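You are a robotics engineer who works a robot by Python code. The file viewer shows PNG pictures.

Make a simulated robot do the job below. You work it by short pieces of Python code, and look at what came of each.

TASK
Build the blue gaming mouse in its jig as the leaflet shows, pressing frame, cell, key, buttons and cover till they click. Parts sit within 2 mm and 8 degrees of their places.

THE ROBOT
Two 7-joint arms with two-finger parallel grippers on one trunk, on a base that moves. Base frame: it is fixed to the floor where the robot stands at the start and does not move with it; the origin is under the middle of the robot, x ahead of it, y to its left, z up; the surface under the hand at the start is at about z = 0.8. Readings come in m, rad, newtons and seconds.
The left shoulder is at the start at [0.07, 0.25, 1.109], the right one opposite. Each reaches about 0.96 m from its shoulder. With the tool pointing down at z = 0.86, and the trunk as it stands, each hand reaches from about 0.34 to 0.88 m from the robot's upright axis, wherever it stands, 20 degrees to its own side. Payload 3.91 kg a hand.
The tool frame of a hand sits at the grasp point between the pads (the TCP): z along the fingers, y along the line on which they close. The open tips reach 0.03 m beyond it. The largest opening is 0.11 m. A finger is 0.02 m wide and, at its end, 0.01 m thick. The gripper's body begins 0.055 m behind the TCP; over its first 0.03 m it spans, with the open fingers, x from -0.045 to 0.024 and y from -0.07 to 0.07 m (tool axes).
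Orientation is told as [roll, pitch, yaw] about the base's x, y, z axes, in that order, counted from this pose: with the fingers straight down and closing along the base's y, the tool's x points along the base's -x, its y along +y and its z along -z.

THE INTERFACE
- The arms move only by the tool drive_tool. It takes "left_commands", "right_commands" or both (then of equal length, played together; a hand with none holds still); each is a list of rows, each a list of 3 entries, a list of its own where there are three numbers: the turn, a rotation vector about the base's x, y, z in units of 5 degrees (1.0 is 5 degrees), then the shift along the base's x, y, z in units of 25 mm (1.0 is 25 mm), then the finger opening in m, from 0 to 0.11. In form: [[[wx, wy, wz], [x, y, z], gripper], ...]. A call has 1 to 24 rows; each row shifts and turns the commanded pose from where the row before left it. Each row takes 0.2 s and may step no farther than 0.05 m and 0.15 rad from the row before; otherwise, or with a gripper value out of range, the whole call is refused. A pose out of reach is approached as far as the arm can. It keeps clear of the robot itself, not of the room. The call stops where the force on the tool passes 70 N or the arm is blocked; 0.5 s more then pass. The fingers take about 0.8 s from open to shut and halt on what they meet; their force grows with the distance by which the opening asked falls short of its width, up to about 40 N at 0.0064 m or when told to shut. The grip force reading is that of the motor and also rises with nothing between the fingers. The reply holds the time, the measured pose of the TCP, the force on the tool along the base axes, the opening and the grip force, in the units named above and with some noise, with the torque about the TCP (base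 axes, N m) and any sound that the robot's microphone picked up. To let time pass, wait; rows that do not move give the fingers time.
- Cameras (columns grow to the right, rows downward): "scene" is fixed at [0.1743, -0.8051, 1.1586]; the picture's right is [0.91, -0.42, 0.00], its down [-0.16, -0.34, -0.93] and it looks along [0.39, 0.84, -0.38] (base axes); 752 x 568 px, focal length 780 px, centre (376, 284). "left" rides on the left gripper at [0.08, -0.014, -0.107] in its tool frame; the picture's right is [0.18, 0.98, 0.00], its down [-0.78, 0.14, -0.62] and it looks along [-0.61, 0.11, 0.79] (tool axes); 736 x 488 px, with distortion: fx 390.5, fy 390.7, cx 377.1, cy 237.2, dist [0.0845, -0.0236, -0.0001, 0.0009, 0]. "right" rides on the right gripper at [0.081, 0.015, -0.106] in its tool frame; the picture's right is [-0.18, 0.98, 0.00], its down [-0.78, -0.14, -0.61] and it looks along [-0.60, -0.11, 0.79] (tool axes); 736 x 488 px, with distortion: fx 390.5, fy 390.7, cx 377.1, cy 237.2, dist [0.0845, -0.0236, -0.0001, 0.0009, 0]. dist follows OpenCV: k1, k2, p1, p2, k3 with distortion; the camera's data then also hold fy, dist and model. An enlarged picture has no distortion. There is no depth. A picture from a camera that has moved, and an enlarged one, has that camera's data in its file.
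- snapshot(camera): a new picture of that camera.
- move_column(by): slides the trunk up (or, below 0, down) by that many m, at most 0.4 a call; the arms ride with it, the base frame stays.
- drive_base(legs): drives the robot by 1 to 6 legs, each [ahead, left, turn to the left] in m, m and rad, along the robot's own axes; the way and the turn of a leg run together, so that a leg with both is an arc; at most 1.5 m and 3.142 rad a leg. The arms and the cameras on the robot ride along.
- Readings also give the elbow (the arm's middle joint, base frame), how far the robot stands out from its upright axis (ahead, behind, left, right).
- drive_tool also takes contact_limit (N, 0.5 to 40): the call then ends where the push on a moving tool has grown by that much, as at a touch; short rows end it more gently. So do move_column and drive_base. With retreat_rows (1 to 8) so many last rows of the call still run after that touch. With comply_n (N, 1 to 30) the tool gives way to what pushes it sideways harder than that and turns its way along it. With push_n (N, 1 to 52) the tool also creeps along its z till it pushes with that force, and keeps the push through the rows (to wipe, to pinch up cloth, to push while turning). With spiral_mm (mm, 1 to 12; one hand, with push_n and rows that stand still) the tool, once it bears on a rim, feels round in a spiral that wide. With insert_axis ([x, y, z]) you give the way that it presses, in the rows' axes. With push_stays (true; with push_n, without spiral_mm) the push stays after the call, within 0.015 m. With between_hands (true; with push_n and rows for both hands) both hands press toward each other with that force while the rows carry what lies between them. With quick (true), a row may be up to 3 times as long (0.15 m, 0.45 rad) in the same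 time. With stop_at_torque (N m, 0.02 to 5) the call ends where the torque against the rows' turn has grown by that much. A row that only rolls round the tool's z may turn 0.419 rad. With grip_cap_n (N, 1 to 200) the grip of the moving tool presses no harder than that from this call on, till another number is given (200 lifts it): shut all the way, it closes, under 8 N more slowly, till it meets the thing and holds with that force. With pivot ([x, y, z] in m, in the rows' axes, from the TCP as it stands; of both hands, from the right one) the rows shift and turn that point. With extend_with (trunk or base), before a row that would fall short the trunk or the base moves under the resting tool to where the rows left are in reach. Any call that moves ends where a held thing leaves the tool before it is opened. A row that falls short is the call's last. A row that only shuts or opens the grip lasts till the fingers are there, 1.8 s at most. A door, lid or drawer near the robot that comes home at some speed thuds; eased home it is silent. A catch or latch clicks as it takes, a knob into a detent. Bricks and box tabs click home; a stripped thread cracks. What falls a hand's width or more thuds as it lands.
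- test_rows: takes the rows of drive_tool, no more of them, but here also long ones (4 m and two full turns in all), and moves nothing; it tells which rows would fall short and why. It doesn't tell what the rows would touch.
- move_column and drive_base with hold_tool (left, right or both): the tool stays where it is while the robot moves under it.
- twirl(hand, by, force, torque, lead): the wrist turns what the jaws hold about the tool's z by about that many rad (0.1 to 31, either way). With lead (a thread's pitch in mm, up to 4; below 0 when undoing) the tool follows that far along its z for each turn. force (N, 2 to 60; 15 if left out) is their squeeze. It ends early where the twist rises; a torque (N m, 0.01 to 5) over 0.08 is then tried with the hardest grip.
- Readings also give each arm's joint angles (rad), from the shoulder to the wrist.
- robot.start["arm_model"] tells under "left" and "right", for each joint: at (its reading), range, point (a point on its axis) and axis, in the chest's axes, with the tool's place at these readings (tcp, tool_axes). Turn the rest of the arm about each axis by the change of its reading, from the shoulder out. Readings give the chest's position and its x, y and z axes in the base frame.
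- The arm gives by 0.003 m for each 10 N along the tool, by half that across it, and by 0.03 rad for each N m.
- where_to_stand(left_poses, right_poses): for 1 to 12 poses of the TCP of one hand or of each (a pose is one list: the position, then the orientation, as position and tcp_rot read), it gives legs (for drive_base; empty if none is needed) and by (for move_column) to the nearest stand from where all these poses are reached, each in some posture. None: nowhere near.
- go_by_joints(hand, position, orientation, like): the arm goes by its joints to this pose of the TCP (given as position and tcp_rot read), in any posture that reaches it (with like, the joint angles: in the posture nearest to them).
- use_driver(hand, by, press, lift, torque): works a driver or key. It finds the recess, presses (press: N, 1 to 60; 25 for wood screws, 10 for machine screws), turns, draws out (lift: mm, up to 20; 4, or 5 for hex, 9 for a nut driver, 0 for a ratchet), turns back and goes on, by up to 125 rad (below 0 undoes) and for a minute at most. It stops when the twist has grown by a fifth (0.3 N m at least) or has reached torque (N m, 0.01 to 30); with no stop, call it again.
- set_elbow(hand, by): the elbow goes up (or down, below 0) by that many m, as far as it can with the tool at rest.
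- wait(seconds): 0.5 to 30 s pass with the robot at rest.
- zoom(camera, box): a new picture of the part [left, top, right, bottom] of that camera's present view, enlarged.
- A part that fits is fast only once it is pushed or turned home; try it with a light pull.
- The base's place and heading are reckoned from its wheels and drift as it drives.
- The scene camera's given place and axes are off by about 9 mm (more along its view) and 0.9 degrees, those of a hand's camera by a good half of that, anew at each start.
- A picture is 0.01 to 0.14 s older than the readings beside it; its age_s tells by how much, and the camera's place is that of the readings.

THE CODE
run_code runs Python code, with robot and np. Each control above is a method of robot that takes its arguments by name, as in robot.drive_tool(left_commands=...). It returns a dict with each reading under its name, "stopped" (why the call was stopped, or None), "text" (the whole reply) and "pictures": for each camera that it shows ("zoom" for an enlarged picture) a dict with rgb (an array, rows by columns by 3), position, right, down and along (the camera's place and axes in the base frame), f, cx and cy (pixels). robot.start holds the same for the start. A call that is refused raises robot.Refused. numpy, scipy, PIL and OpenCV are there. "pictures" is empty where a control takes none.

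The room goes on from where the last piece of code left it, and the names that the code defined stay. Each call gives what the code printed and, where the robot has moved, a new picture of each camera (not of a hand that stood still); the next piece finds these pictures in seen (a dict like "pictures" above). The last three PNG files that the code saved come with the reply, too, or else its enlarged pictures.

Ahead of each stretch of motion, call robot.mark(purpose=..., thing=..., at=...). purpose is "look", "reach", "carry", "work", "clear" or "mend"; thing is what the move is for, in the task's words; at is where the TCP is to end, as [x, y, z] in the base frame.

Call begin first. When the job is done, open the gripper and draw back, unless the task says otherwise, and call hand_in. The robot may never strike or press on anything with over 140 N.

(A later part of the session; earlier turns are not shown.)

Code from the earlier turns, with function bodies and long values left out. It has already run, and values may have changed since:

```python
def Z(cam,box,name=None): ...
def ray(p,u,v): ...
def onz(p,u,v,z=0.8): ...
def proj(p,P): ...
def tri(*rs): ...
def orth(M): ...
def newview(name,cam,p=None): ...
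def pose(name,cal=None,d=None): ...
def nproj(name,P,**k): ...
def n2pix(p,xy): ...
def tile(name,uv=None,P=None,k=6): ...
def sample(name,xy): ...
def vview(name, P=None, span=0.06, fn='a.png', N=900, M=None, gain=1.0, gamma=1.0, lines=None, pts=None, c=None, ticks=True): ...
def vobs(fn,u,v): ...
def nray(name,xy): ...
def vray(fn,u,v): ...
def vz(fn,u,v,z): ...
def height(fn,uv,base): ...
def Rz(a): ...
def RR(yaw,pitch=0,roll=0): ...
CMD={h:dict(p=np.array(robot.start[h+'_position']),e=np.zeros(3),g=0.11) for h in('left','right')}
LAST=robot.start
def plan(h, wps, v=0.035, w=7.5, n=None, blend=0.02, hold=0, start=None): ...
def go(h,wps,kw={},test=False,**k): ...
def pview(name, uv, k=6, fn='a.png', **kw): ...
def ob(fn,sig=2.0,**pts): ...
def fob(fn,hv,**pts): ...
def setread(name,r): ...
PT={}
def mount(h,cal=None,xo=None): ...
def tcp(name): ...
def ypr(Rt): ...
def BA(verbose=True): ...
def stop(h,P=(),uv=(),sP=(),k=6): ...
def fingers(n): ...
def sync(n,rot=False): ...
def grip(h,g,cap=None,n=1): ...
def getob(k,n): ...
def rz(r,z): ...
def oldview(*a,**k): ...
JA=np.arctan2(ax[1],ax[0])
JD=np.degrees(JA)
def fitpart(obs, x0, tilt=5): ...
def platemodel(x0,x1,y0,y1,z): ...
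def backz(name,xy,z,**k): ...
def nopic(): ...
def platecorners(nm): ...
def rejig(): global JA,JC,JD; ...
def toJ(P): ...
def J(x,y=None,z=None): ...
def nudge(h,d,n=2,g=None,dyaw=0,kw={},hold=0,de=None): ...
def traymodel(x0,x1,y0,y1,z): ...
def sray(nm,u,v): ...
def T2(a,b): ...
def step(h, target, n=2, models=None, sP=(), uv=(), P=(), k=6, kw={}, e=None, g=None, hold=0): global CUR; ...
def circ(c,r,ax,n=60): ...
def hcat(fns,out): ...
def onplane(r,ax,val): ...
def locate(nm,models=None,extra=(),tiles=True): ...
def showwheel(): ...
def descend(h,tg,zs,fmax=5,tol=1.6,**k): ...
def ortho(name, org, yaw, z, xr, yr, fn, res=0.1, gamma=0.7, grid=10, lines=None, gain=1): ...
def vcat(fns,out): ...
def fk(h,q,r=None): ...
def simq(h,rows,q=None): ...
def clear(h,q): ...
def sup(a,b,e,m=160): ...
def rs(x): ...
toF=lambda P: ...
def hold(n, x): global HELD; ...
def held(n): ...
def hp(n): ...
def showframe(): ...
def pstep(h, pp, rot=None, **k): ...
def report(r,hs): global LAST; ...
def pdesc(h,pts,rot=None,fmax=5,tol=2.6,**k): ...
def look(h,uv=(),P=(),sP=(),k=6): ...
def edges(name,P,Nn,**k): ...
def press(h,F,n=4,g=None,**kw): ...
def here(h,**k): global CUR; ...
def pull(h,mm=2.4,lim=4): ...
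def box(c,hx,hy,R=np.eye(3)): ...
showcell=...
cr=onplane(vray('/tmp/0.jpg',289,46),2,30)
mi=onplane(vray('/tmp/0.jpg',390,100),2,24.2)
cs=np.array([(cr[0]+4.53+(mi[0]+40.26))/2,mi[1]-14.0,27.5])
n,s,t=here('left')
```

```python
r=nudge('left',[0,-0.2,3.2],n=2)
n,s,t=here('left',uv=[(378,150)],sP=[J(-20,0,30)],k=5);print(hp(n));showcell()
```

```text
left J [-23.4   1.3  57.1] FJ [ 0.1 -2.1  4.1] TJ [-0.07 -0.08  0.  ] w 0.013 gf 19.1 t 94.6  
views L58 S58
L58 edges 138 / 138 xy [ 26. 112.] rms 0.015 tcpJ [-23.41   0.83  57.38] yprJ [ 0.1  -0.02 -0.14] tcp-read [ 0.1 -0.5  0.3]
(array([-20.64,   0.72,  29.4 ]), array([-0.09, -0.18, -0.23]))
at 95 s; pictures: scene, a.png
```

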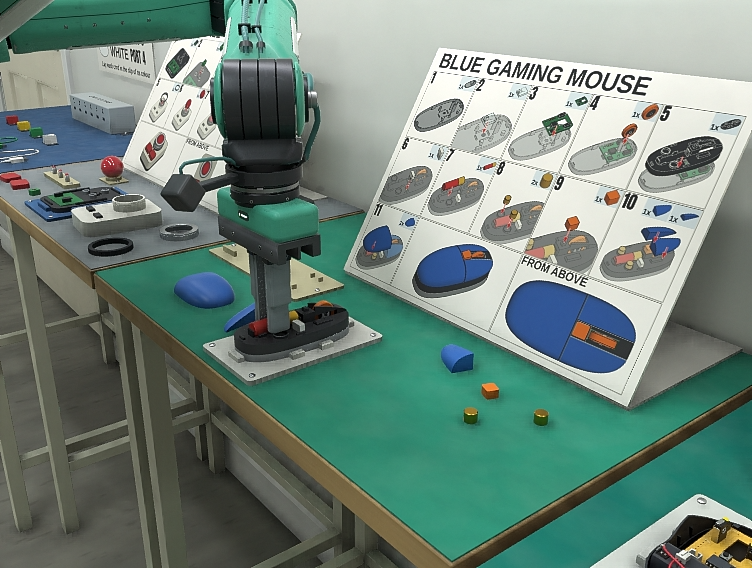

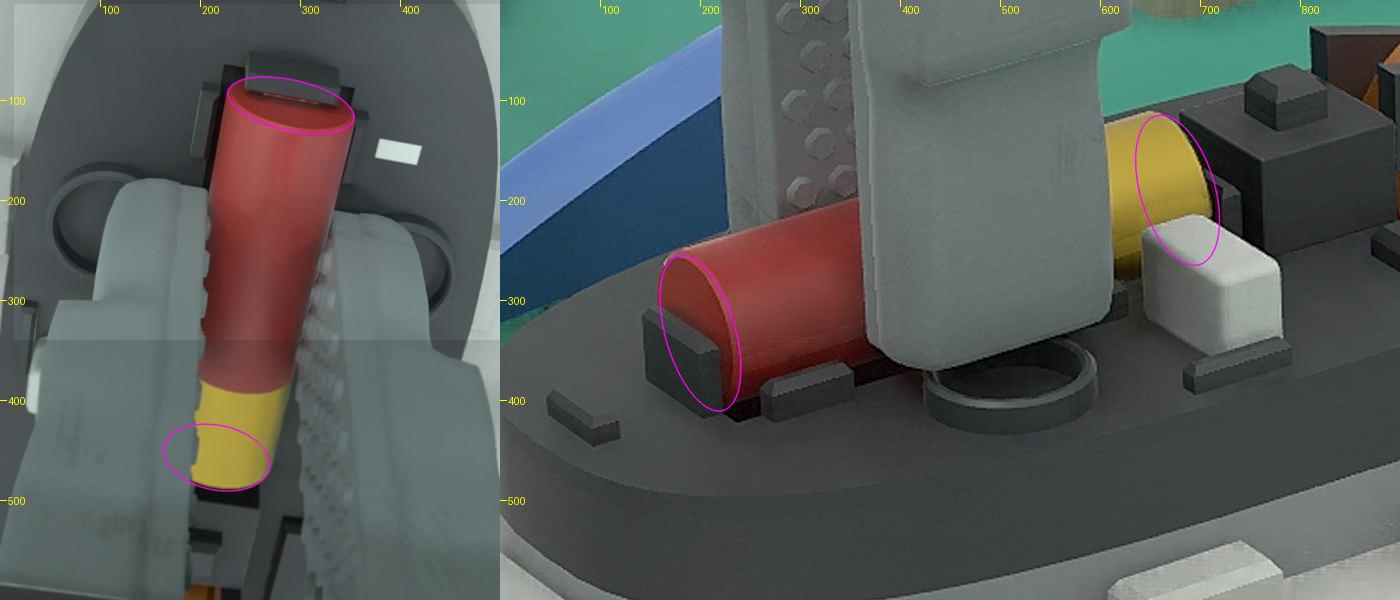

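```python
r=grip('left',0.02)
r=nudge('left',[1.8,-0.6,14],n=2)
r=grip('left',0.003,cap=20)
if toJ(r['left_position'])[2]>66.5 and r['left_gripper_width']<0.006:
    r=press('left',16,n=6)
n,s,t=here('left',uv=[(378,150),(370,210)],sP=[J(-20,0,30)],k=5)
hold(n,np.r_[cs,0,0,0]);showcell()
```

```text
left J [-23.4   1.5  57. ] FJ [ 0.5 -1.   0.5] TJ [ 0.01  0.02 -0.01] w 0.0218 gf 0.0 t 95.9  {'left_mean force': [-0.18, -0.03, 0.1]}
left J [-21.3   0.9  69.4] FJ [ 0.4 -0.3 -0.1] TJ [0.01 0.02 0.01] w 0.019 gf 0.0 t 96.8  
left J [-21.8   2.3  69.1] FJ [0.6 0.6 0.5] TJ [0.02 0.01 0.01] w 0.0035 gf 0.1 t 97.5  {'left_mean force': [-0.08, 0.02, -0.19]}
left J [-21.3   1.   63.6] FJ [ 0.8  0.7 14.5] TJ [ 0.   -0.04 -0.01] w 0.0033 gf 0.0 t 98.9  {'left_mean force': [1.13, -0.07, 11.47], 'heard': 'snap'}
views L59 S59
L59 edges 152 / 152 xy [ 28. 124.] rms 0.022 tcpJ [-22.48   0.55  63.8 ] yprJ [ 0.09 -0.06  0.1 ] tcp-read [-1.1 -0.7  0.2]
at 99 s; pictures: scene, left, a.png
```

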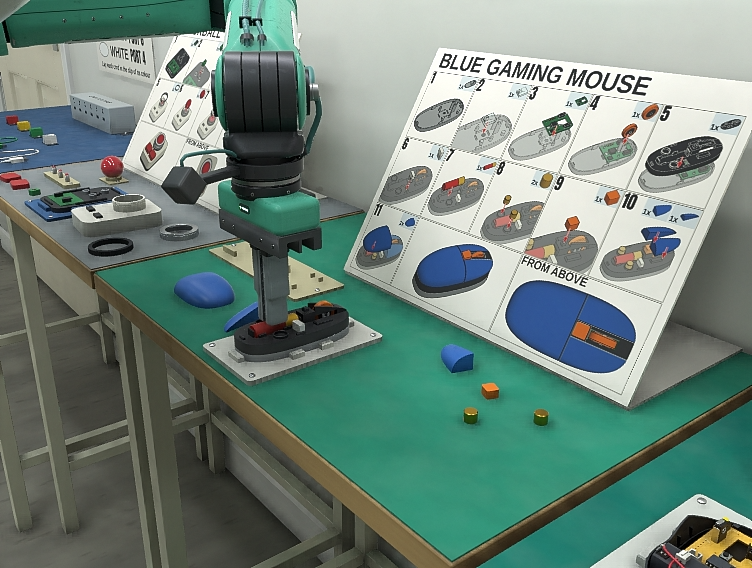

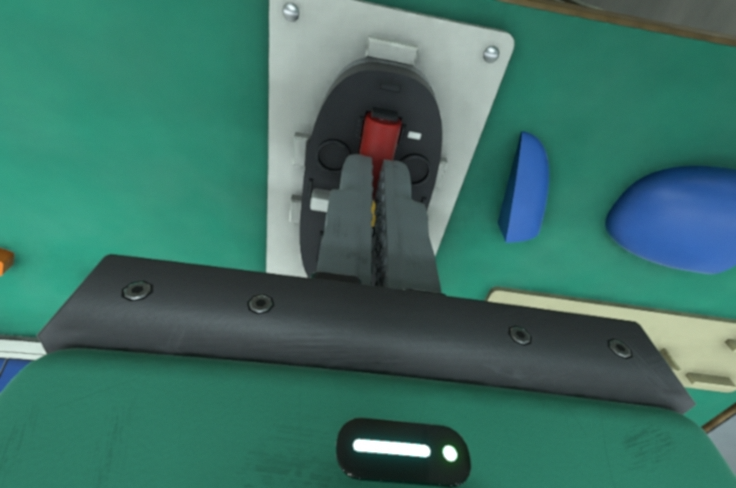

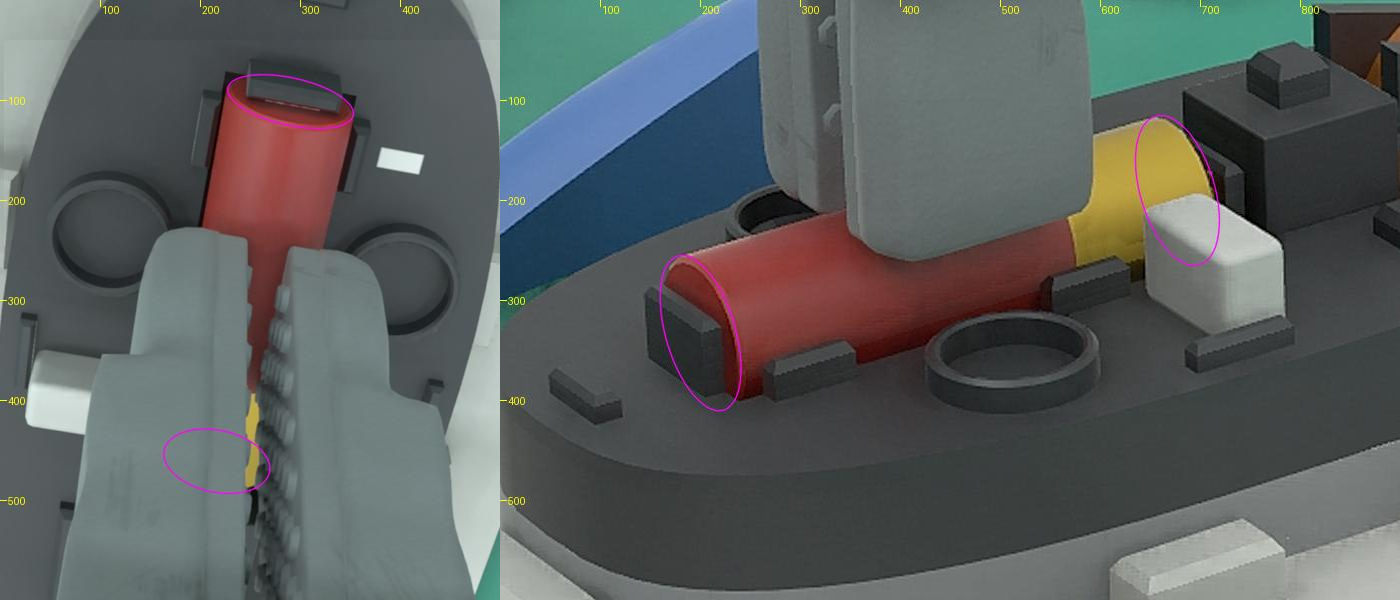

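```python
w1=toJ(PT['w1']);w2=toJ(PT['w2']);print(w1,w2,toJ(PT['keyT']))
CMD['left']['p']=J(-22,0.5,59.5); CMD['right']['p']=np.array(LAST['right_position'])
rr,rc=plan('right',[(J(w1+[0,3,42]),JD-90,0.03)],n=17)
lr,lc=plan('left',[(J(-22,0.5,95),JD-4,None),(J(-5,250,110),JD-115,0.05)],n=17)
print(robot.test_rows(left_commands=lr,right_commands=rr)['text'],[fk('right',q)[0][3].round(2) for q in simq('right',rr)][::4])
robot.mark(purpose='reach',thing='weight',at=J(w1+[0,3,25.8]).tolist())
r=robot.drive_tool(left_commands=lr,right_commands=rr);CMD['left']=lc;CMD['right']=rc;report(r,['left','right']);print(r['right_elbow'])
n,s=stop('right',P=[PT['w1'],PT['w2'],PT['keyT'],PT['bBtop'],PT['bBtip']],uv=[(378,175)],sP=[J(w1+[0,0,10])],k=5)
pview(n,(455,125),4,'a.png',N=1200,M=1000,gamma=0.8,pts=list(PT.values()),lines=fingers(n))
vview(s,J(w1+[0,0,10]),0.07,'b.png',N=700,M=450,gamma=0.8,lines=fingers(n));
```

```text
[  40.2666 -213.7808    9.8574] [  85.3609 -251.8498    9.8585] [  84.4039 -193.6489    8.3677]
every row is in reach [array([ 0.24, -0.59,  1.25]), array([ 0.23, -0.6 ,  1.22]), array([ 0.23, -0.61,  1.19]), array([ 0.25, -0.61,  1.17]), array([ 0.26, -0.6 ,  1.15])]
left J [ -6.2 249.9 110.8] FJ [-0.  -0.1  0. ] TJ [-0.03  0.03 -0.01] w 0.051 gf 0.2 t 102.9  
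right J [  40.7 -207.6   54.2] FJ [-0.7  0.7 -0.1] TJ [0.02 0.03 0.02] w 0.0302 gf 0.0 t 102.9  
[0.2659, -0.5969, 1.153]
views R60 S60
at 103 s; pictures: scene, right, left, a.png, b.png
```

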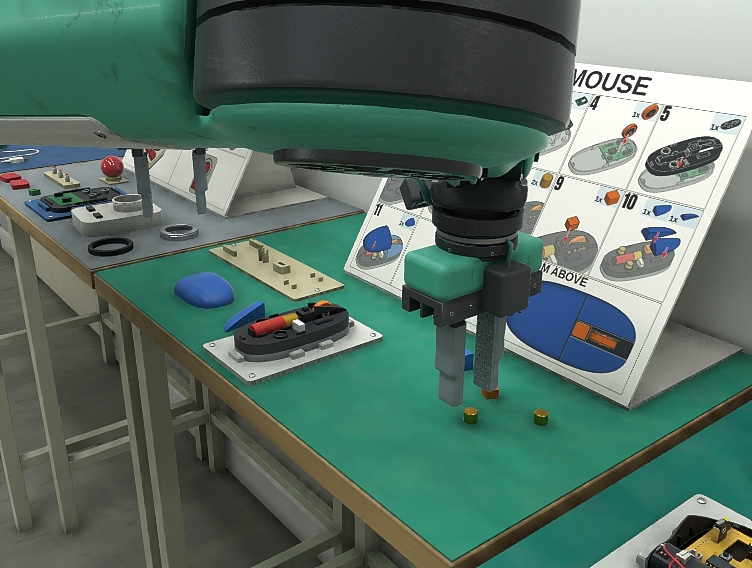

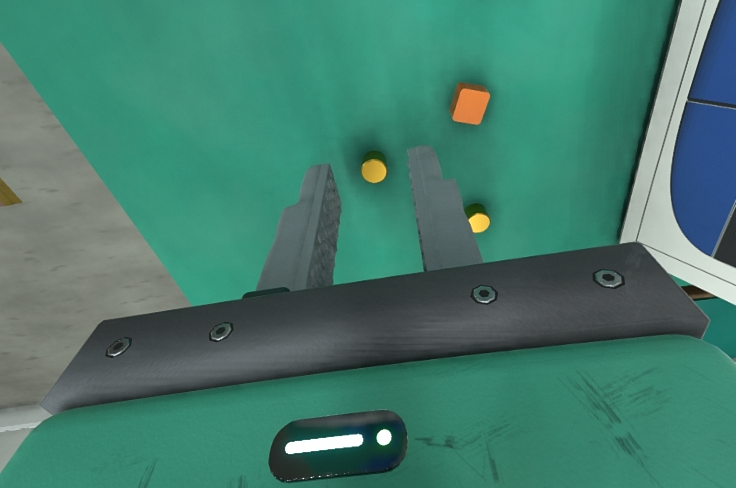

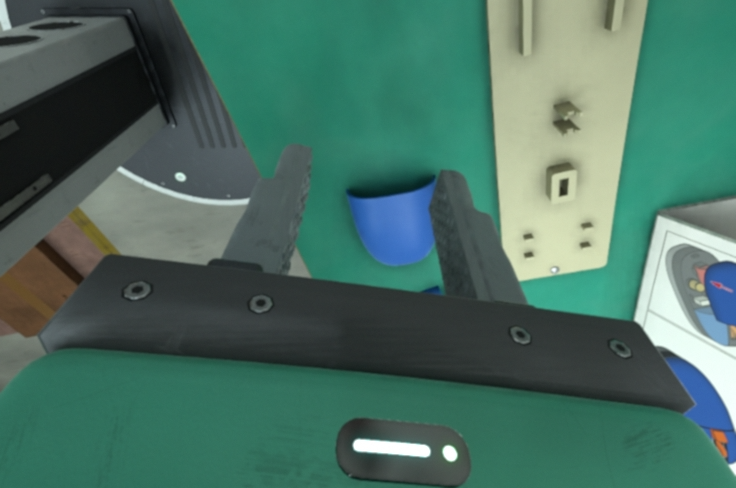

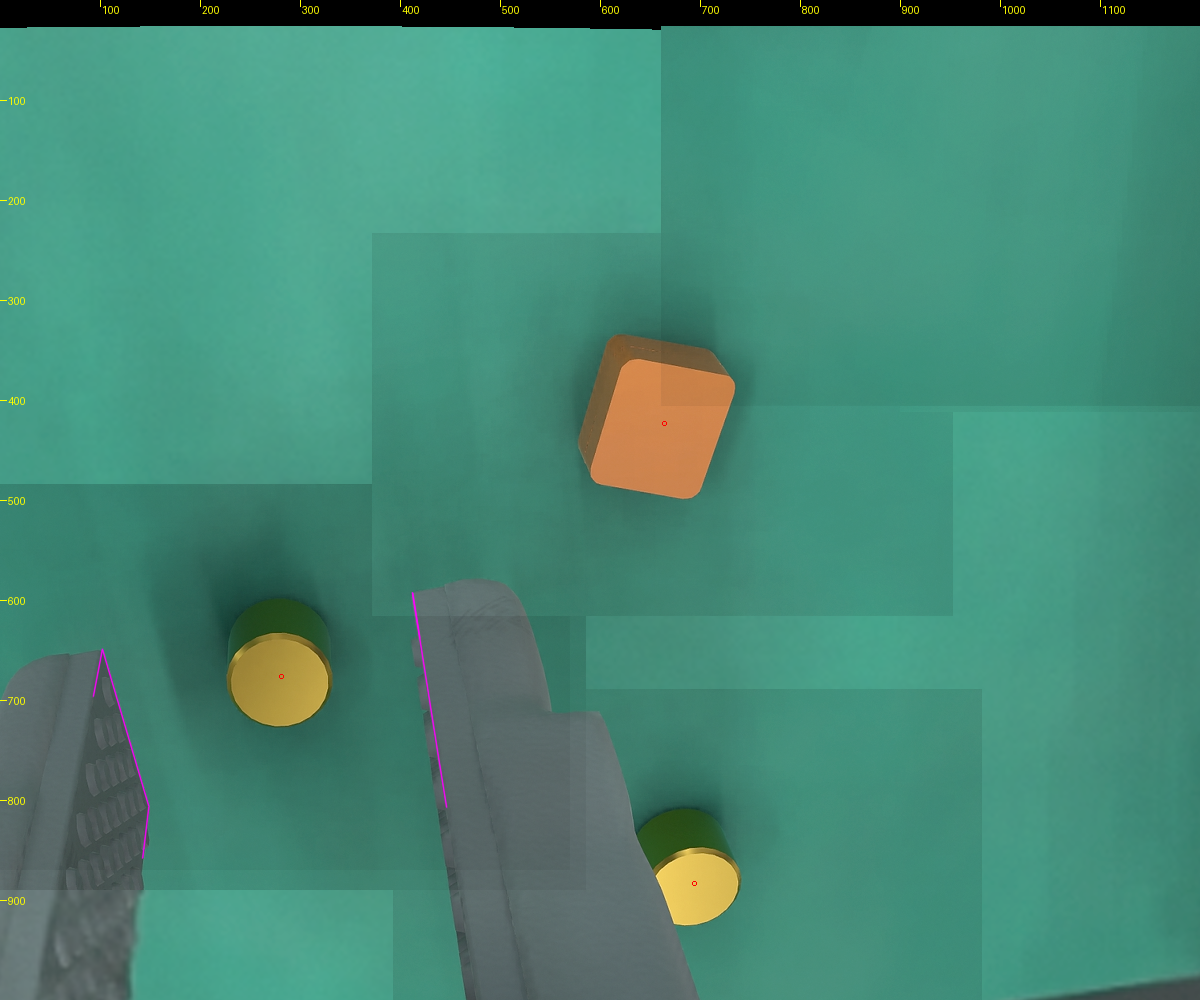

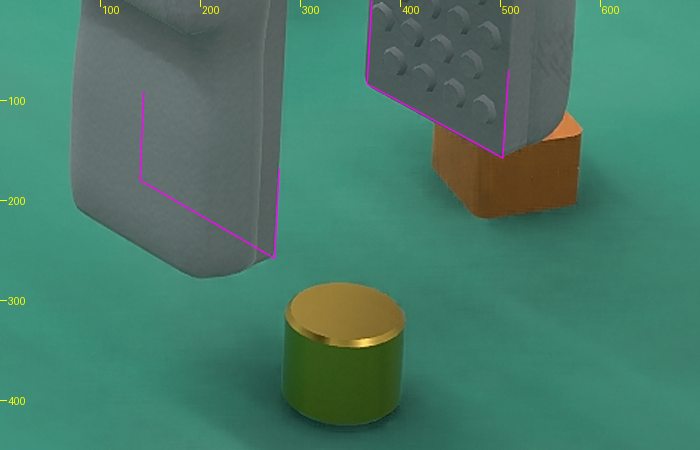

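```python
ob('a.png',sig=1.5,w1=(279.5,682),keyT=(662,431),w2=(694,889))
fob('a.png',n,A=(103,649),B=(412,592),D=(150,808)); fob('b.png',n,D=(274,256),C=(503,156),B=(364,83))
BA(False);rejig(); w1=toJ(PT['w1']);w2=toJ(PT['w2']);print(w1,w2,toJ(PT['keyT']),toJ(tcp(n)[0]),ypr(Rz(-JA)@tcp(n)[1])); CUR=n; KV=n
nl,sl=stop('left',uv=[(390,220)],sP=[J(-30,0,25),J(35,0,25)]); locate(nl); LCV=nl; SBODY=sl
def pickw(w,dy,ring,lift=85):
    n,s,t=step('right',w+[0,dy,27],n=3)
    if abs(t[2]-w[2]-25.6)>0.7 or abs(t[0]-w[0])>2.5 or abs(t[1]-w[1]-dy)>1.5: n,s,t=step('right',w+[0,dy,25.6])
    r=grip('right',0.0,cap=15)
    n,s,t=here('right',uv=[(378,175)]); off=t-w; off[0]=0; print('off',off)
    if 0.0105<r['right_gripper_width']<0.013 and off[2]<27:
        tg=ring+[0,0,34.1]+off; robot.mark(purpose='carry',thing='weight',at=J(tg).tolist())
        sync(n); go('right',[(J([t[0]-2,t[1]+6,lift]),None,None),(J(tg+[3,-12,27]),None,None),(J(tg+[0,0,14]),None,None)])
    n,s,t=here('right',uv=[(378,165)],sP=[J(ring+[0,0,35])],k=5)
    hold(n,np.r_[t-off,0,0,0]); return n,s,t
def showw(ring):
    p,R=held(n); ln=[circ(p,5.5,2),circ(p-[0,0,9.4],6,2),(circ(ring+[0,0,26.55],7,2),(0,255,255))]
    vview(n,J(p-[0,0,10]),0.05,'/tmp/0.jpg',N=550,M=500,gamma=0.6,lines=ln); vview(s,J([p[0],p[1],(p[2]+22)/2]),0.05,'/tmp/1.jpg',N=650,M=500,gamma=0.6,lines=ln);hcat(['/tmp/0.jpg','/tmp/1.jpg'],'a.png')
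ringL=np.array([-25.25,17.7,0]);ringR=np.array([-25.25,-17.0,0])
n,s,t=pickw(w1,3,ringL);showw(ringL)
```

```text
BA rms 0.4 bad [] finger [0.4 0.3 1.2 0.4 0.1 0.5 0.6 0.5 0.3 1.2 0.3 1.6 0.2 0.7 0.6 0.3 0.5 0.7 0.4 1.5 0.2 0.5 0.2 0.3 0.1 0.1 0.1 0.2 0.4 0.2 0.7 0.4]
[ 0.3985 -0.1221  0.8052] 12.588623690713717 [[-78.98, 48.07, 4.97], [-79.04, -48.07, 5.02], [79.04, -48.04, 5.01], [78.98, 48.04, 4.99]]
[  40.2685 -213.6502    9.8526] [  85.3956 -251.7163    9.8571] [  84.3575 -193.5662    8.3933] [  40.6844 -208.7302   54.0474] [-89.7507  -0.0002   0.0043]
views L61 S61
L61 edges 223 / 225 xy [166.  57.] rms 0.05 tcpJ [ -6.62 250.19 110.48] yprJ [-114.87   -0.01    0.07] tcp-read [-0.5  0.3 -0.2]
right J [  41.5 -211.7   34.9] FJ [ 0.3  0.1 -0.3] TJ [-0.02  0.    0.01] w 0.0302 gf 0.0 t 103.9  
views R62 S62
R62 edges 0 / 0 xy [0. 0.] rms 0 tcpJ [  41.76 -211.54   34.7 ] yprJ [-89.71  -0.02  -0.01] tcp-read [ 0.2  0.2 -0.2]
miss [ 1.5  -0.89 -2.15]
right J [  39.9 -210.6   35.1] FJ [-0.1 -0.9  0.6] TJ [-0.02  0.01 -0.01] w 0.0302 gf 0.1 t 104.5  
views R63 S63
R63 edges 0 / 0 xy [0. 0.] rms 0 tcpJ [  40.04 -210.87   35.42] yprJ [-89.75   0.01   0.  ] tcp-read [ 0.2 -0.2  0.3]
miss [-0.22 -0.22 -0.03]
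right J [  40.4 -210.6   35. ] FJ [-0.1  0.5 -0.4] TJ [-0.02 -0.03  0.01] w 0.0108 gf 19.5 t 106.4  {'right_mean force': [-0.19, -0.1, 0.11]}
views R64 S64
R64 edges 0 / 0 xy [0. 0.] rms 0 tcpJ [  40.36 -210.41   35.81] yprJ [-89.68   0.05  -0.09] tcp-read [-0.   0.2  0.8]
off [ 0.      3.2452 25.9559]
right J [-26.4  21.9  74.6] FJ [ 0.3 -0.1  0.4] TJ [ 0.    0.01 -0.01] w 0.0108 gf 19.8 t 109.4  
views R65 S65
R65 edges 200 / 200 xy [ 81. 119.] rms 0.023 tcpJ [-26.43  21.01  74.64] yprJ [-89.81   0.03  -0.08] tcp-read [ 0.1 -0.8  0. ]
at 109 s; pictures: scene, right, a.png
```

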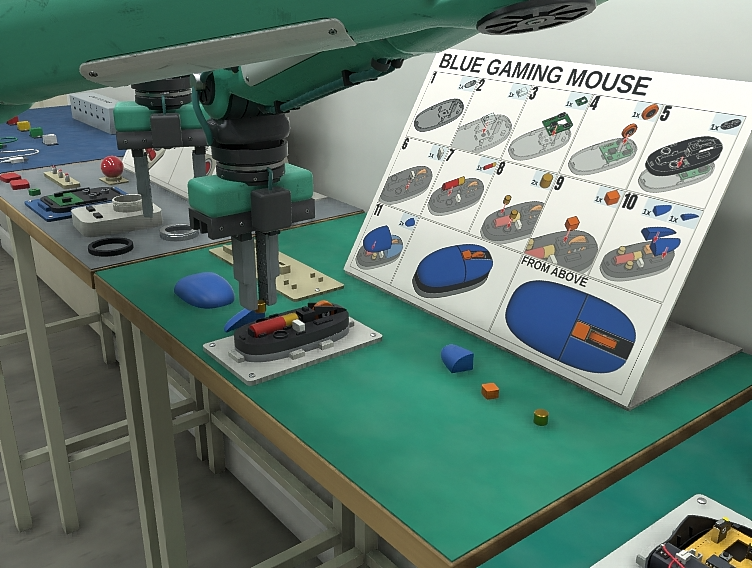

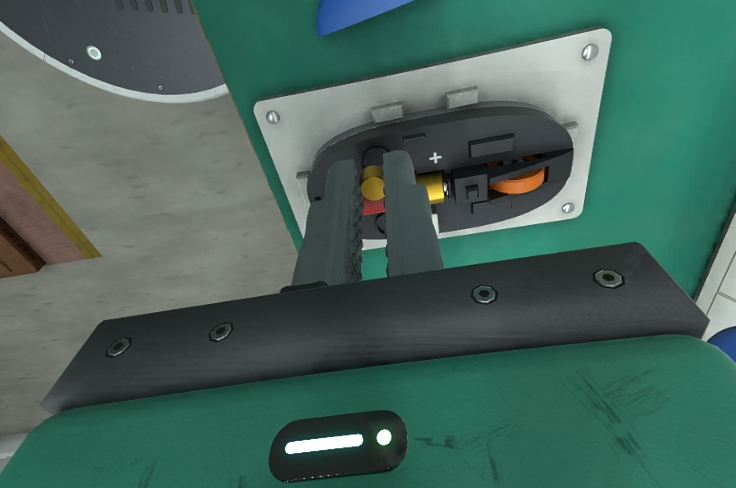

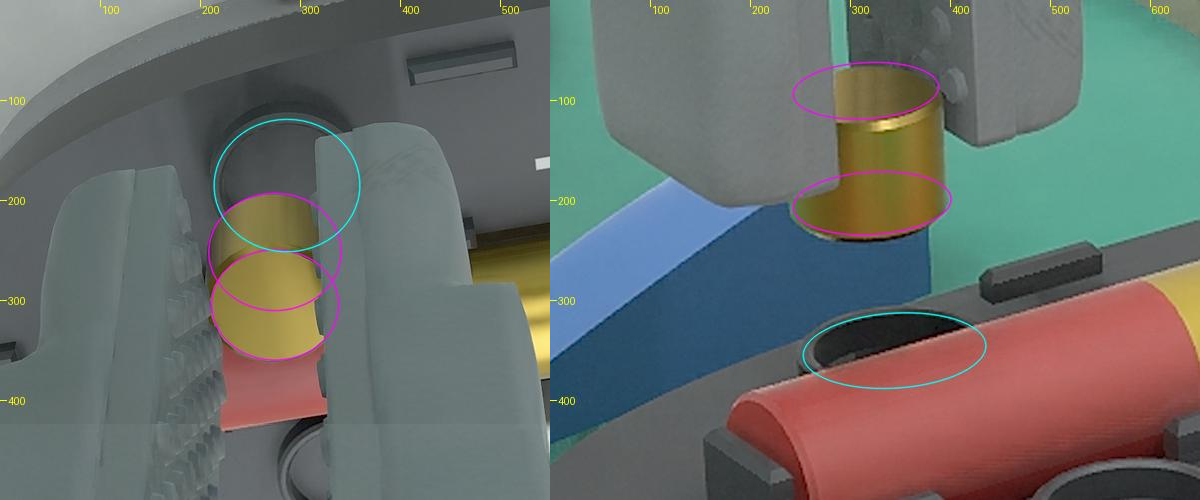

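```python
c=ringL+[0.2,0.2,0]
n,s,t=pdesc('right',[c+[0,0,41.2],c+[0,0,38],c+[0,0,34.9]],fmax=3.5)
n,s=look('right',uv=[(378,165)],sP=[J(ringL+[0,0,35])],k=5);showw(ringL)
```

```text
right J [-24.8  19.7  67.4] FJ [-0.2 -0.4  0.2] TJ [-0.03  0.03  0.  ] w 0.0108 gf 19.3 t 110.4  
views R66 S66
R66 edges 200 / 200 xy [ 82. 118.] rms 0.025 tcpJ [-24.94  20.03  67.08] yprJ [-89.78  -0.    -0.06] tcp-read [-0.2  0.3 -0.3]
miss [ 0.11 -1.11 -0.07]
PART (array([-24.93,  16.77,  41.13]), array([ 0.03, -0.02, -0.04]))
right J [-26.1  20.8  63.9] FJ [ 1.4 -0.1  0.3] TJ [-0.01  0.   -0.01] w 0.0108 gf 19.2 t 111.1  
views R67 S67
R67 edges 196 / 196 xy [ 80. 116.] rms 0.021 tcpJ [-26.22  20.92  63.97] yprJ [-89.77   0.02  -0.1 ] tcp-read [-0.1  0.1  0. ]
miss [-1.16 -0.25  0.02]
PART (array([-26.23,  17.67,  38.02]), array([ 0.04,  0.02, -0.02]))
right J [-24.5  21.1  60.7] FJ [ 1.2 -0.3  0.2] TJ [-0.02 -0.01  0.02] w 0.0108 gf 18.9 t 111.8  
views R68 S68
R68 edges 198 / 198 xy [ 82. 116.] rms 0.023 tcpJ [-24.28  21.13  60.91] yprJ [-89.77   0.01  -0.1 ] tcp-read [0.2 0.1 0.2]
miss [ 0.76 -0.02  0.06]
PART (array([-24.29,  17.87,  34.96]), array([ 0.04,  0.02, -0.03]))
at 112 s; pictures: scene, right, a.png
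```

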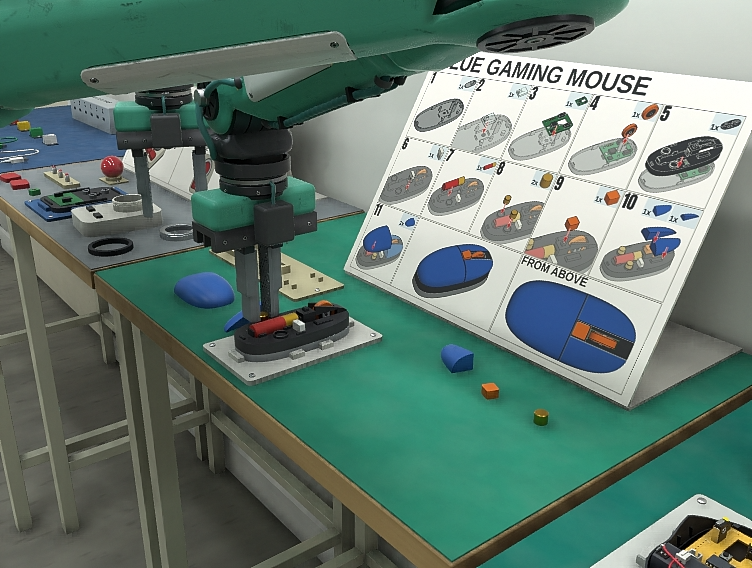

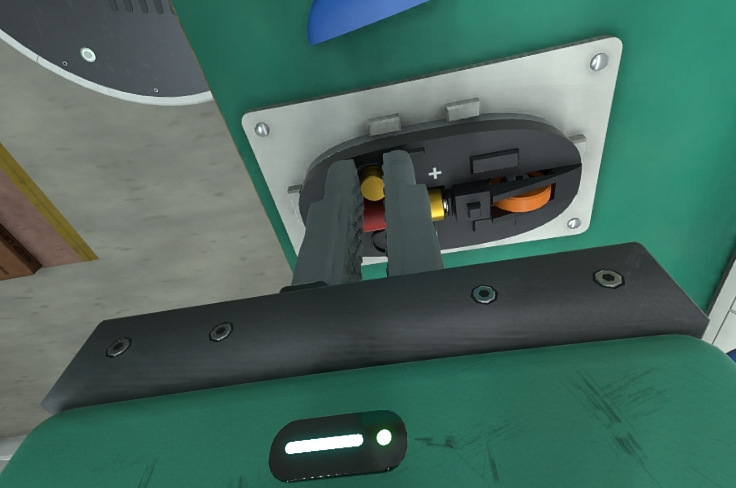

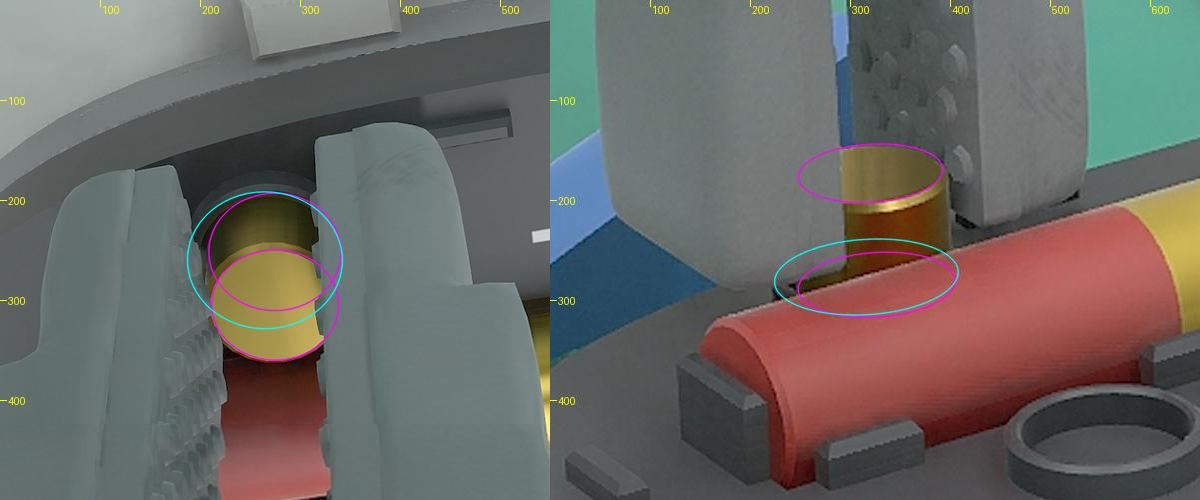

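```python
sync(n); r=nudge('right',[-0.4,0,-0.6],n=1)
robot.mark(purpose='clear',thing='weight',at=J(-25,21,88).tolist())
r=grip('right',0.022)
robot.mark(purpose='reach',thing='weight',at=J(w2+[0,-3,25.8]).tolist())
r=go('right',[(J(-25,21,88),None,0.022),(J(w2+[-5,10,68]),None,0.028),(J(w2+[0,-3,32]),None,0.028)])
n,s,t=here('right')
n,s,t=pickw(w2,-3,ringR); tile(n,P=J(ringL+[0,0,30]));tile(n,P=J(-4,-17,30)); showw(ringR)
vview(n,J(ringL+[0,0,30]),0.03,'b.png',N=350,M=350,gamma=0.6,lines=[circ(ringL+[0,0,34.1],5.5,2)]);
```

```text
right J [-24.5  21.5  60.9] FJ [ 0.2  0.2 -0.1] TJ [-0.01  0.   -0.03] w 0.0108 gf 19.2 t 112.2  
right J [-24.1  21.7  59.9] FJ [ 0.1 -0.  -1.1] TJ [-0.01 -0.02 -0.02] w 0.0215 gf 0.0 t 112.8  {'right_mean force': [0.16, 0.07, 0.01]}
right J [  86.2 -254.5   43.1] FJ [-0.4 -0.   0.2] TJ [ 0.02 -0.    0.04] w 0.0277 gf 0.1 t 116.2  
views R69 S69
R69 edges 0 / 0 xy [0. 0.] rms 0 tcpJ [  86.26 -254.18   43.42] yprJ [-89.59   0.22   0.03] tcp-read [0.  0.4 0.3]
right J [  84.5 -255.1   37. ] FJ [ 0.4 -0.2 -0.2] TJ [ 0.02  0.02 -0.04] w 0.0277 gf 0.0 t 117.1  
views R70 S70
R70 edges 0 / 0 xy [0. 0.] rms 0 tcpJ [  83.86 -254.62   36.86] yprJ [-89.75   0.16   0.04] tcp-read [-0.7  0.3 -0.2]
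miss [-1.53  0.09  0.01]
right J [  88.3 -253.7   34.8] FJ [-0.2 -0.2 -0.9] TJ [-0.04  0.02 -0.01] w 0.0277 gf 0.1 t 118.0  
views R71 S71
R71 edges 0 / 0 xy [0. 0.] rms 0 tcpJ [  87.7  -254.1    34.48] yprJ [-89.66   0.28   0.04] tcp-read [-0.5 -0.5 -0.3]
miss [ 2.31  0.62 -0.97]
right J [  86.1 -255.5   34.2] FJ [-0.4 -0.1  0.6] TJ [-0.02 -0.01 -0.01] w 0.0107 gf 17.4 t 119.9  {'right_mean force': [0.13, 0.05, -0.24]}
views R72 S72
R72 edges 0 / 0 xy [0. 0.] rms 0 tcpJ [  86.88 -254.82   34.26] yprJ [-89.67   0.22   0.14] tcp-read [0.7 0.9 0. ]
off [ 0.     -3.1005 24.406 ]
right J [-24.9 -20.3  73.6] FJ [-0.2  0.3 -0.1] TJ [ 0.04  0.02 -0.04] w 0.0107 gf 17.8 t 122.6  
views R73 S73
R73 edges 127 / 127 xy [73. 54.] rms 0.026 tcpJ [-25.09 -19.77  73.1 ] yprJ [-89.73   0.14   0.23] tcp-read [-0.3  0.5 -0.5]
at 123 s; pictures: scene, right, a.png, b.png
```

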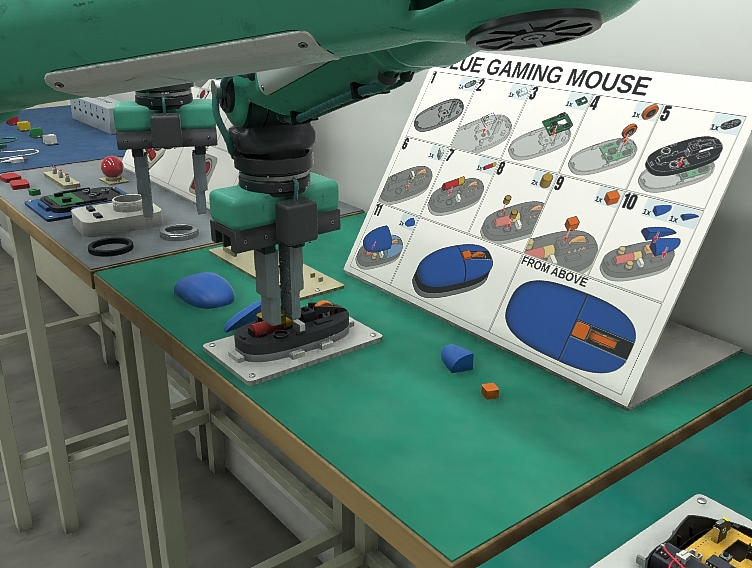

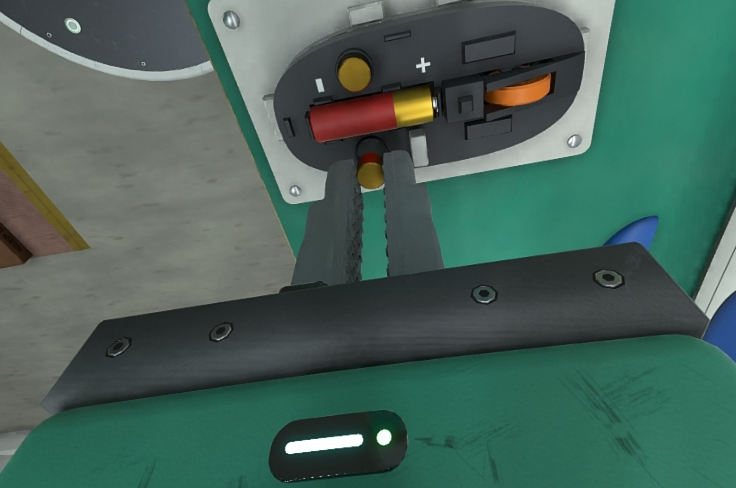

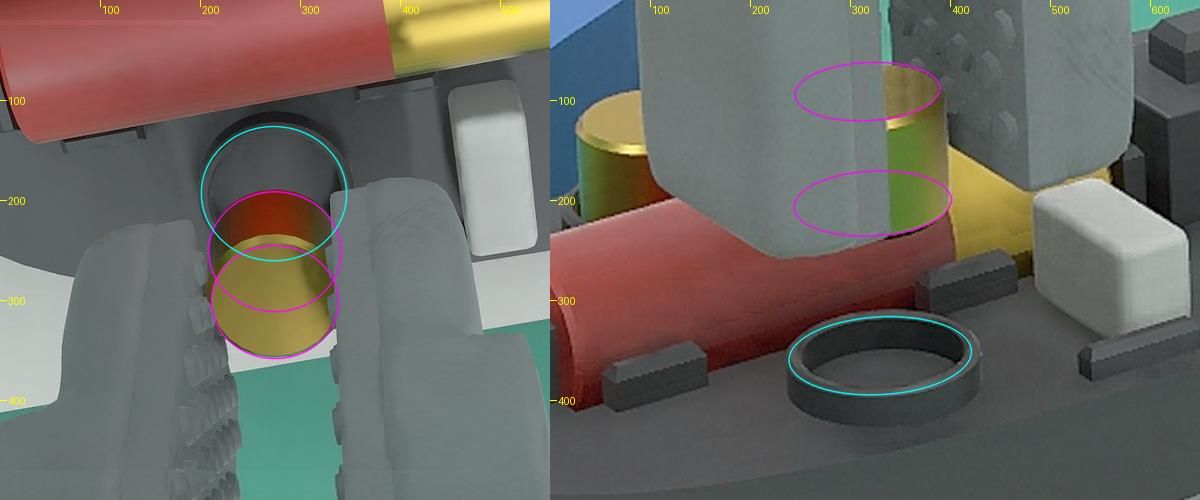

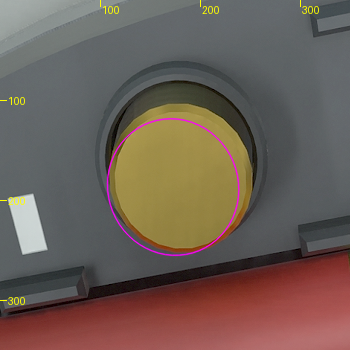

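```python
for uv in[(480,60),(480,115),(550,80)]: tile(n,uv)
RBODY=n
c=ringR+[0.3,0.1,0]
n,s,t=pdesc('right',[c+[0,0,41.2],c+[0,0,38],c+[-0.2,0,35]],fmax=3.5)
n,s=look('right',uv=[(385,165)],sP=[J(ringR+[0,0,35])],k=5);showw(ringR)
```

```text
right J [-25.5 -21.2  64.7] FJ [0.7 0.6 0.5] TJ [-0.02  0.    0.01] w 0.0107 gf 17.6 t 123.5  
views R74 S74
R74 edges 122 / 123 xy [74. 48.] rms 0.027 tcpJ [-25.26 -19.93  65.13] yprJ [-89.69   0.17   0.23] tcp-read [0.  1.3 0.4]
miss [-0.31  0.07 -0.48]
PART (array([-25.27, -16.82,  40.72]), array([0.04, 0.  , 0.03]))
right J [-25.2 -19.   61.2] FJ [-0.7  0.5  0.6] TJ [-0.02 -0.01  0.01] w 0.0107 gf 17.3 t 124.6  
views R75 S75
R75 edges 123 / 123 xy [74. 49.] rms 0.023 tcpJ [-25.1  -20.23  62.27] yprJ [-89.71   0.17   0.21] tcp-read [ 0.3 -1.2  1. ]
miss [-0.15 -0.21 -0.13]
PART (array([-25.11, -17.12,  37.86]), array([0.02, 0.02, 0.03]))
right J [-24.8 -19.8  59.5] FJ [ 0.5 -1.5 -1.2] TJ [-0.02  0.04  0.  ] w 0.0107 gf 17.6 t 125.4  
views R76 S76
R76 edges 121 / 123 xy [74. 47.] rms 0.021 tcpJ [-25.61 -20.59  59.39] yprJ [-89.71   0.18   0.2 ] tcp-read [-0.6 -1.  -0.1]
miss [-0.47 -0.58 -0.01]
PART (array([-25.63, -17.47,  34.99]), array([0.02, 0.03, 0.05]))
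at 125 s; pictures: scene, right, a.png
```

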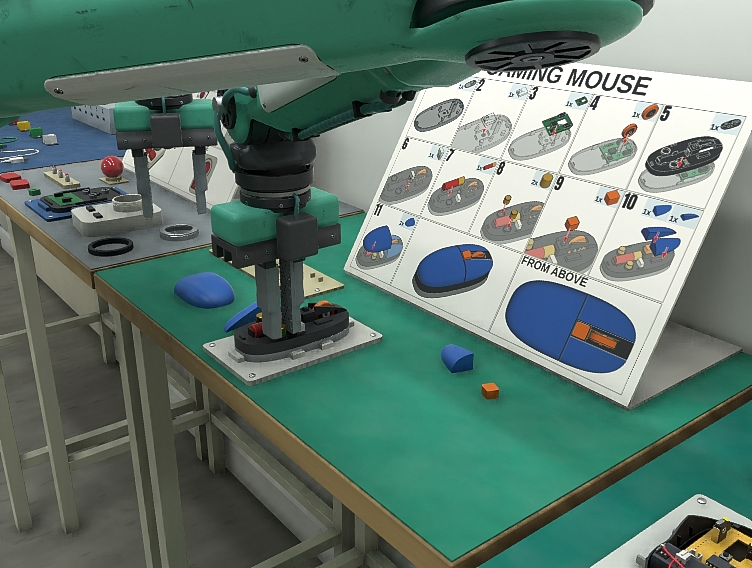

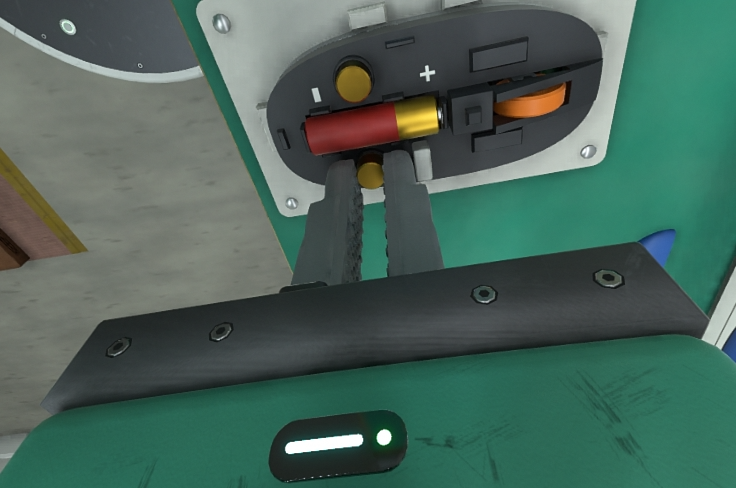

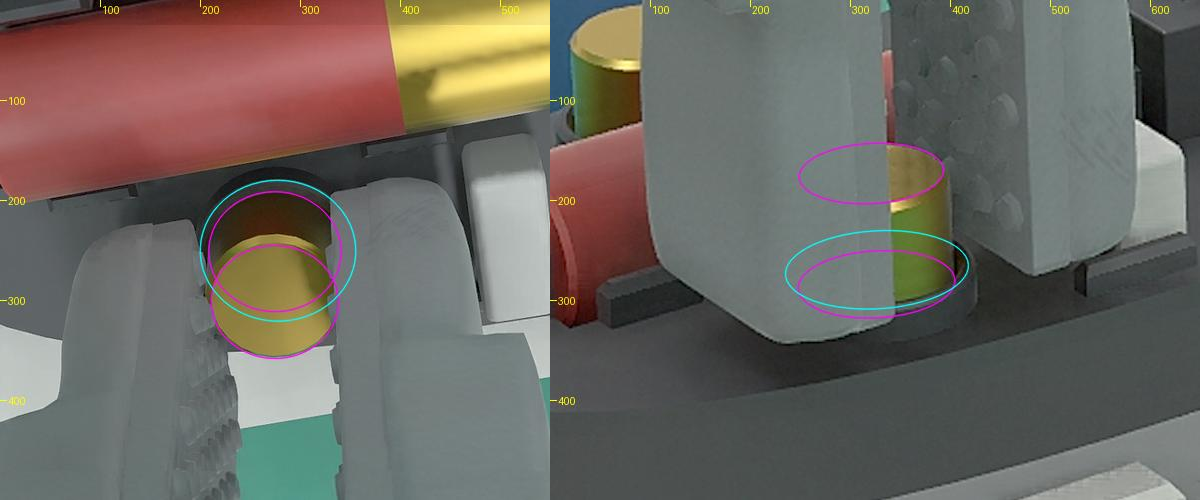

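```python
ky=toJ(PT['keyT'])
for i,nm in enumerate((KV,'R0','S0')): ortho(nm,ky,0,ky[2],(-11,11),(-11,11),f'/tmp/{i}.jpg',res=0.05,grid=5,gamma=0.9)
hcat([f'/tmp/{i}.jpg' for i in range(3)],'a.png')
a=Z('scene',[530,290,655,384],'b.png')
```

```text
at 125 s; pictures: a.png, b.png
```

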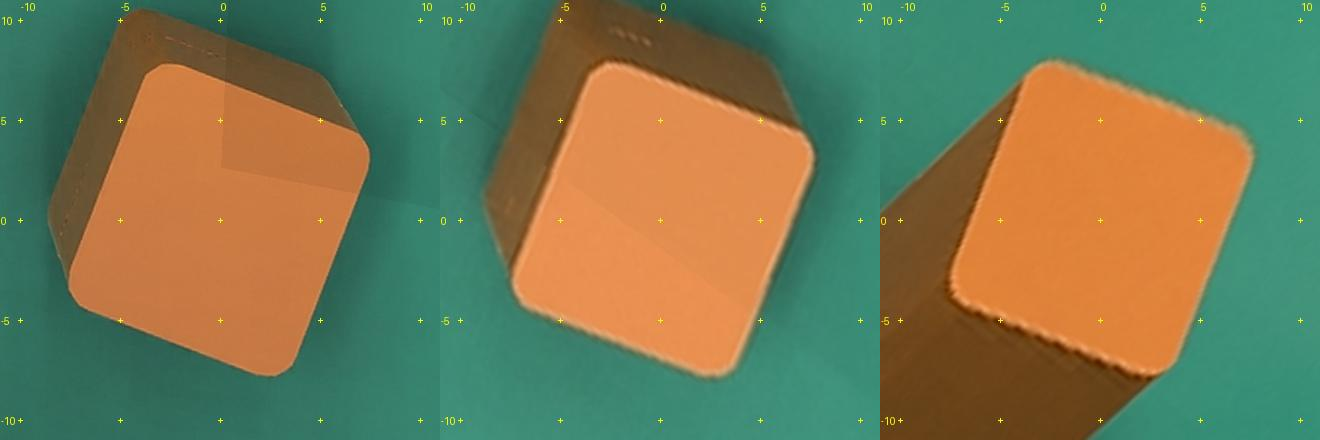

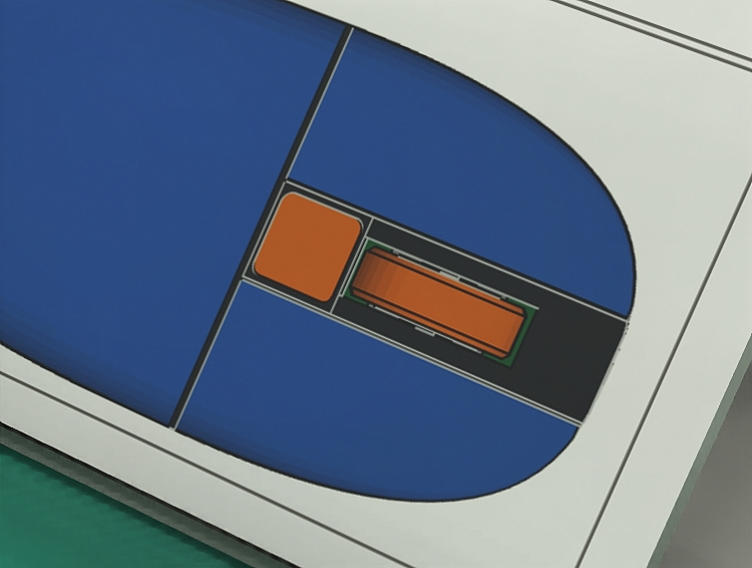

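```python
sync(n); r=nudge('right',[0.1,0.2,-0.5],n=1)
robot.mark(purpose='clear',thing='weight',at=J(-25,-20,88).tolist())
r=grip('right',0.0145)
ka=69.5; kg=ky+4.3*np.array([np.cos(np.radians(ka)),np.sin(np.radians(ka)),0]); kg[2]=32.6
robot.mark(purpose='reach',thing='key',at=J(kg).tolist())
r=go('right',[(J(-25.5,-20.4,66),None,0.0145),(J(-25,-22,88),JD-90,0.02),(J(kg+[-5,10,42]),JD+ka-180,0.028),(J(kg+[0,0,5]),None,0.028)])
n,s,t=here('right',P=[PT['keyT']],sP=[J(-20,0,28)])
vview(n,PT['keyT'],0.04,'/tmp/0.jpg',N=400,M=450,gamma=0.8,lines=[box(ky,6.55,6.05,Rz(np.radians(ka)))])
vview(s,J(-15,0,28),0.08,'/tmp/1.jpg',N=800,M=450,gamma=0.6,lines=[circ(ringL+[0,0,34.1],5.5,2),circ(ringR+[0,0,34.1],5.5,2)]);hcat(['/tmp/0.jpg','/tmp/1.jpg'],'a.png')
```

```text
right J [-24.8 -19.8  59.5] FJ [0.3 0.1 0.5] TJ [-0.02 -0.02 -0.04] w 0.0107 gf 18.1 t 125.7  
right J [-25.4 -19.2  58.9] FJ [ 0.5 -0.3 -0.1] TJ [-0.06 -0.01 -0.01] w 0.0147 gf 0.1 t 126.3  {'right_mean force': [0.22, -0.13, -0.31]}
right J [  86.6 -189.3   38.3] FJ [-0.   0.7 -0.5] TJ [ 0.02  0.02 -0.02] w 0.0293 gf 0.0 t 128.9  
views R77 S77
R77 edges 0 / 0 xy [0. 0.] rms 0 tcpJ [  86.77 -189.9    37.96] yprJ [-110.33   -0.12    0.05] tcp-read [ 0.3 -0.6 -0.4]
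at 129 s; pictures: scene, right, a.png
```

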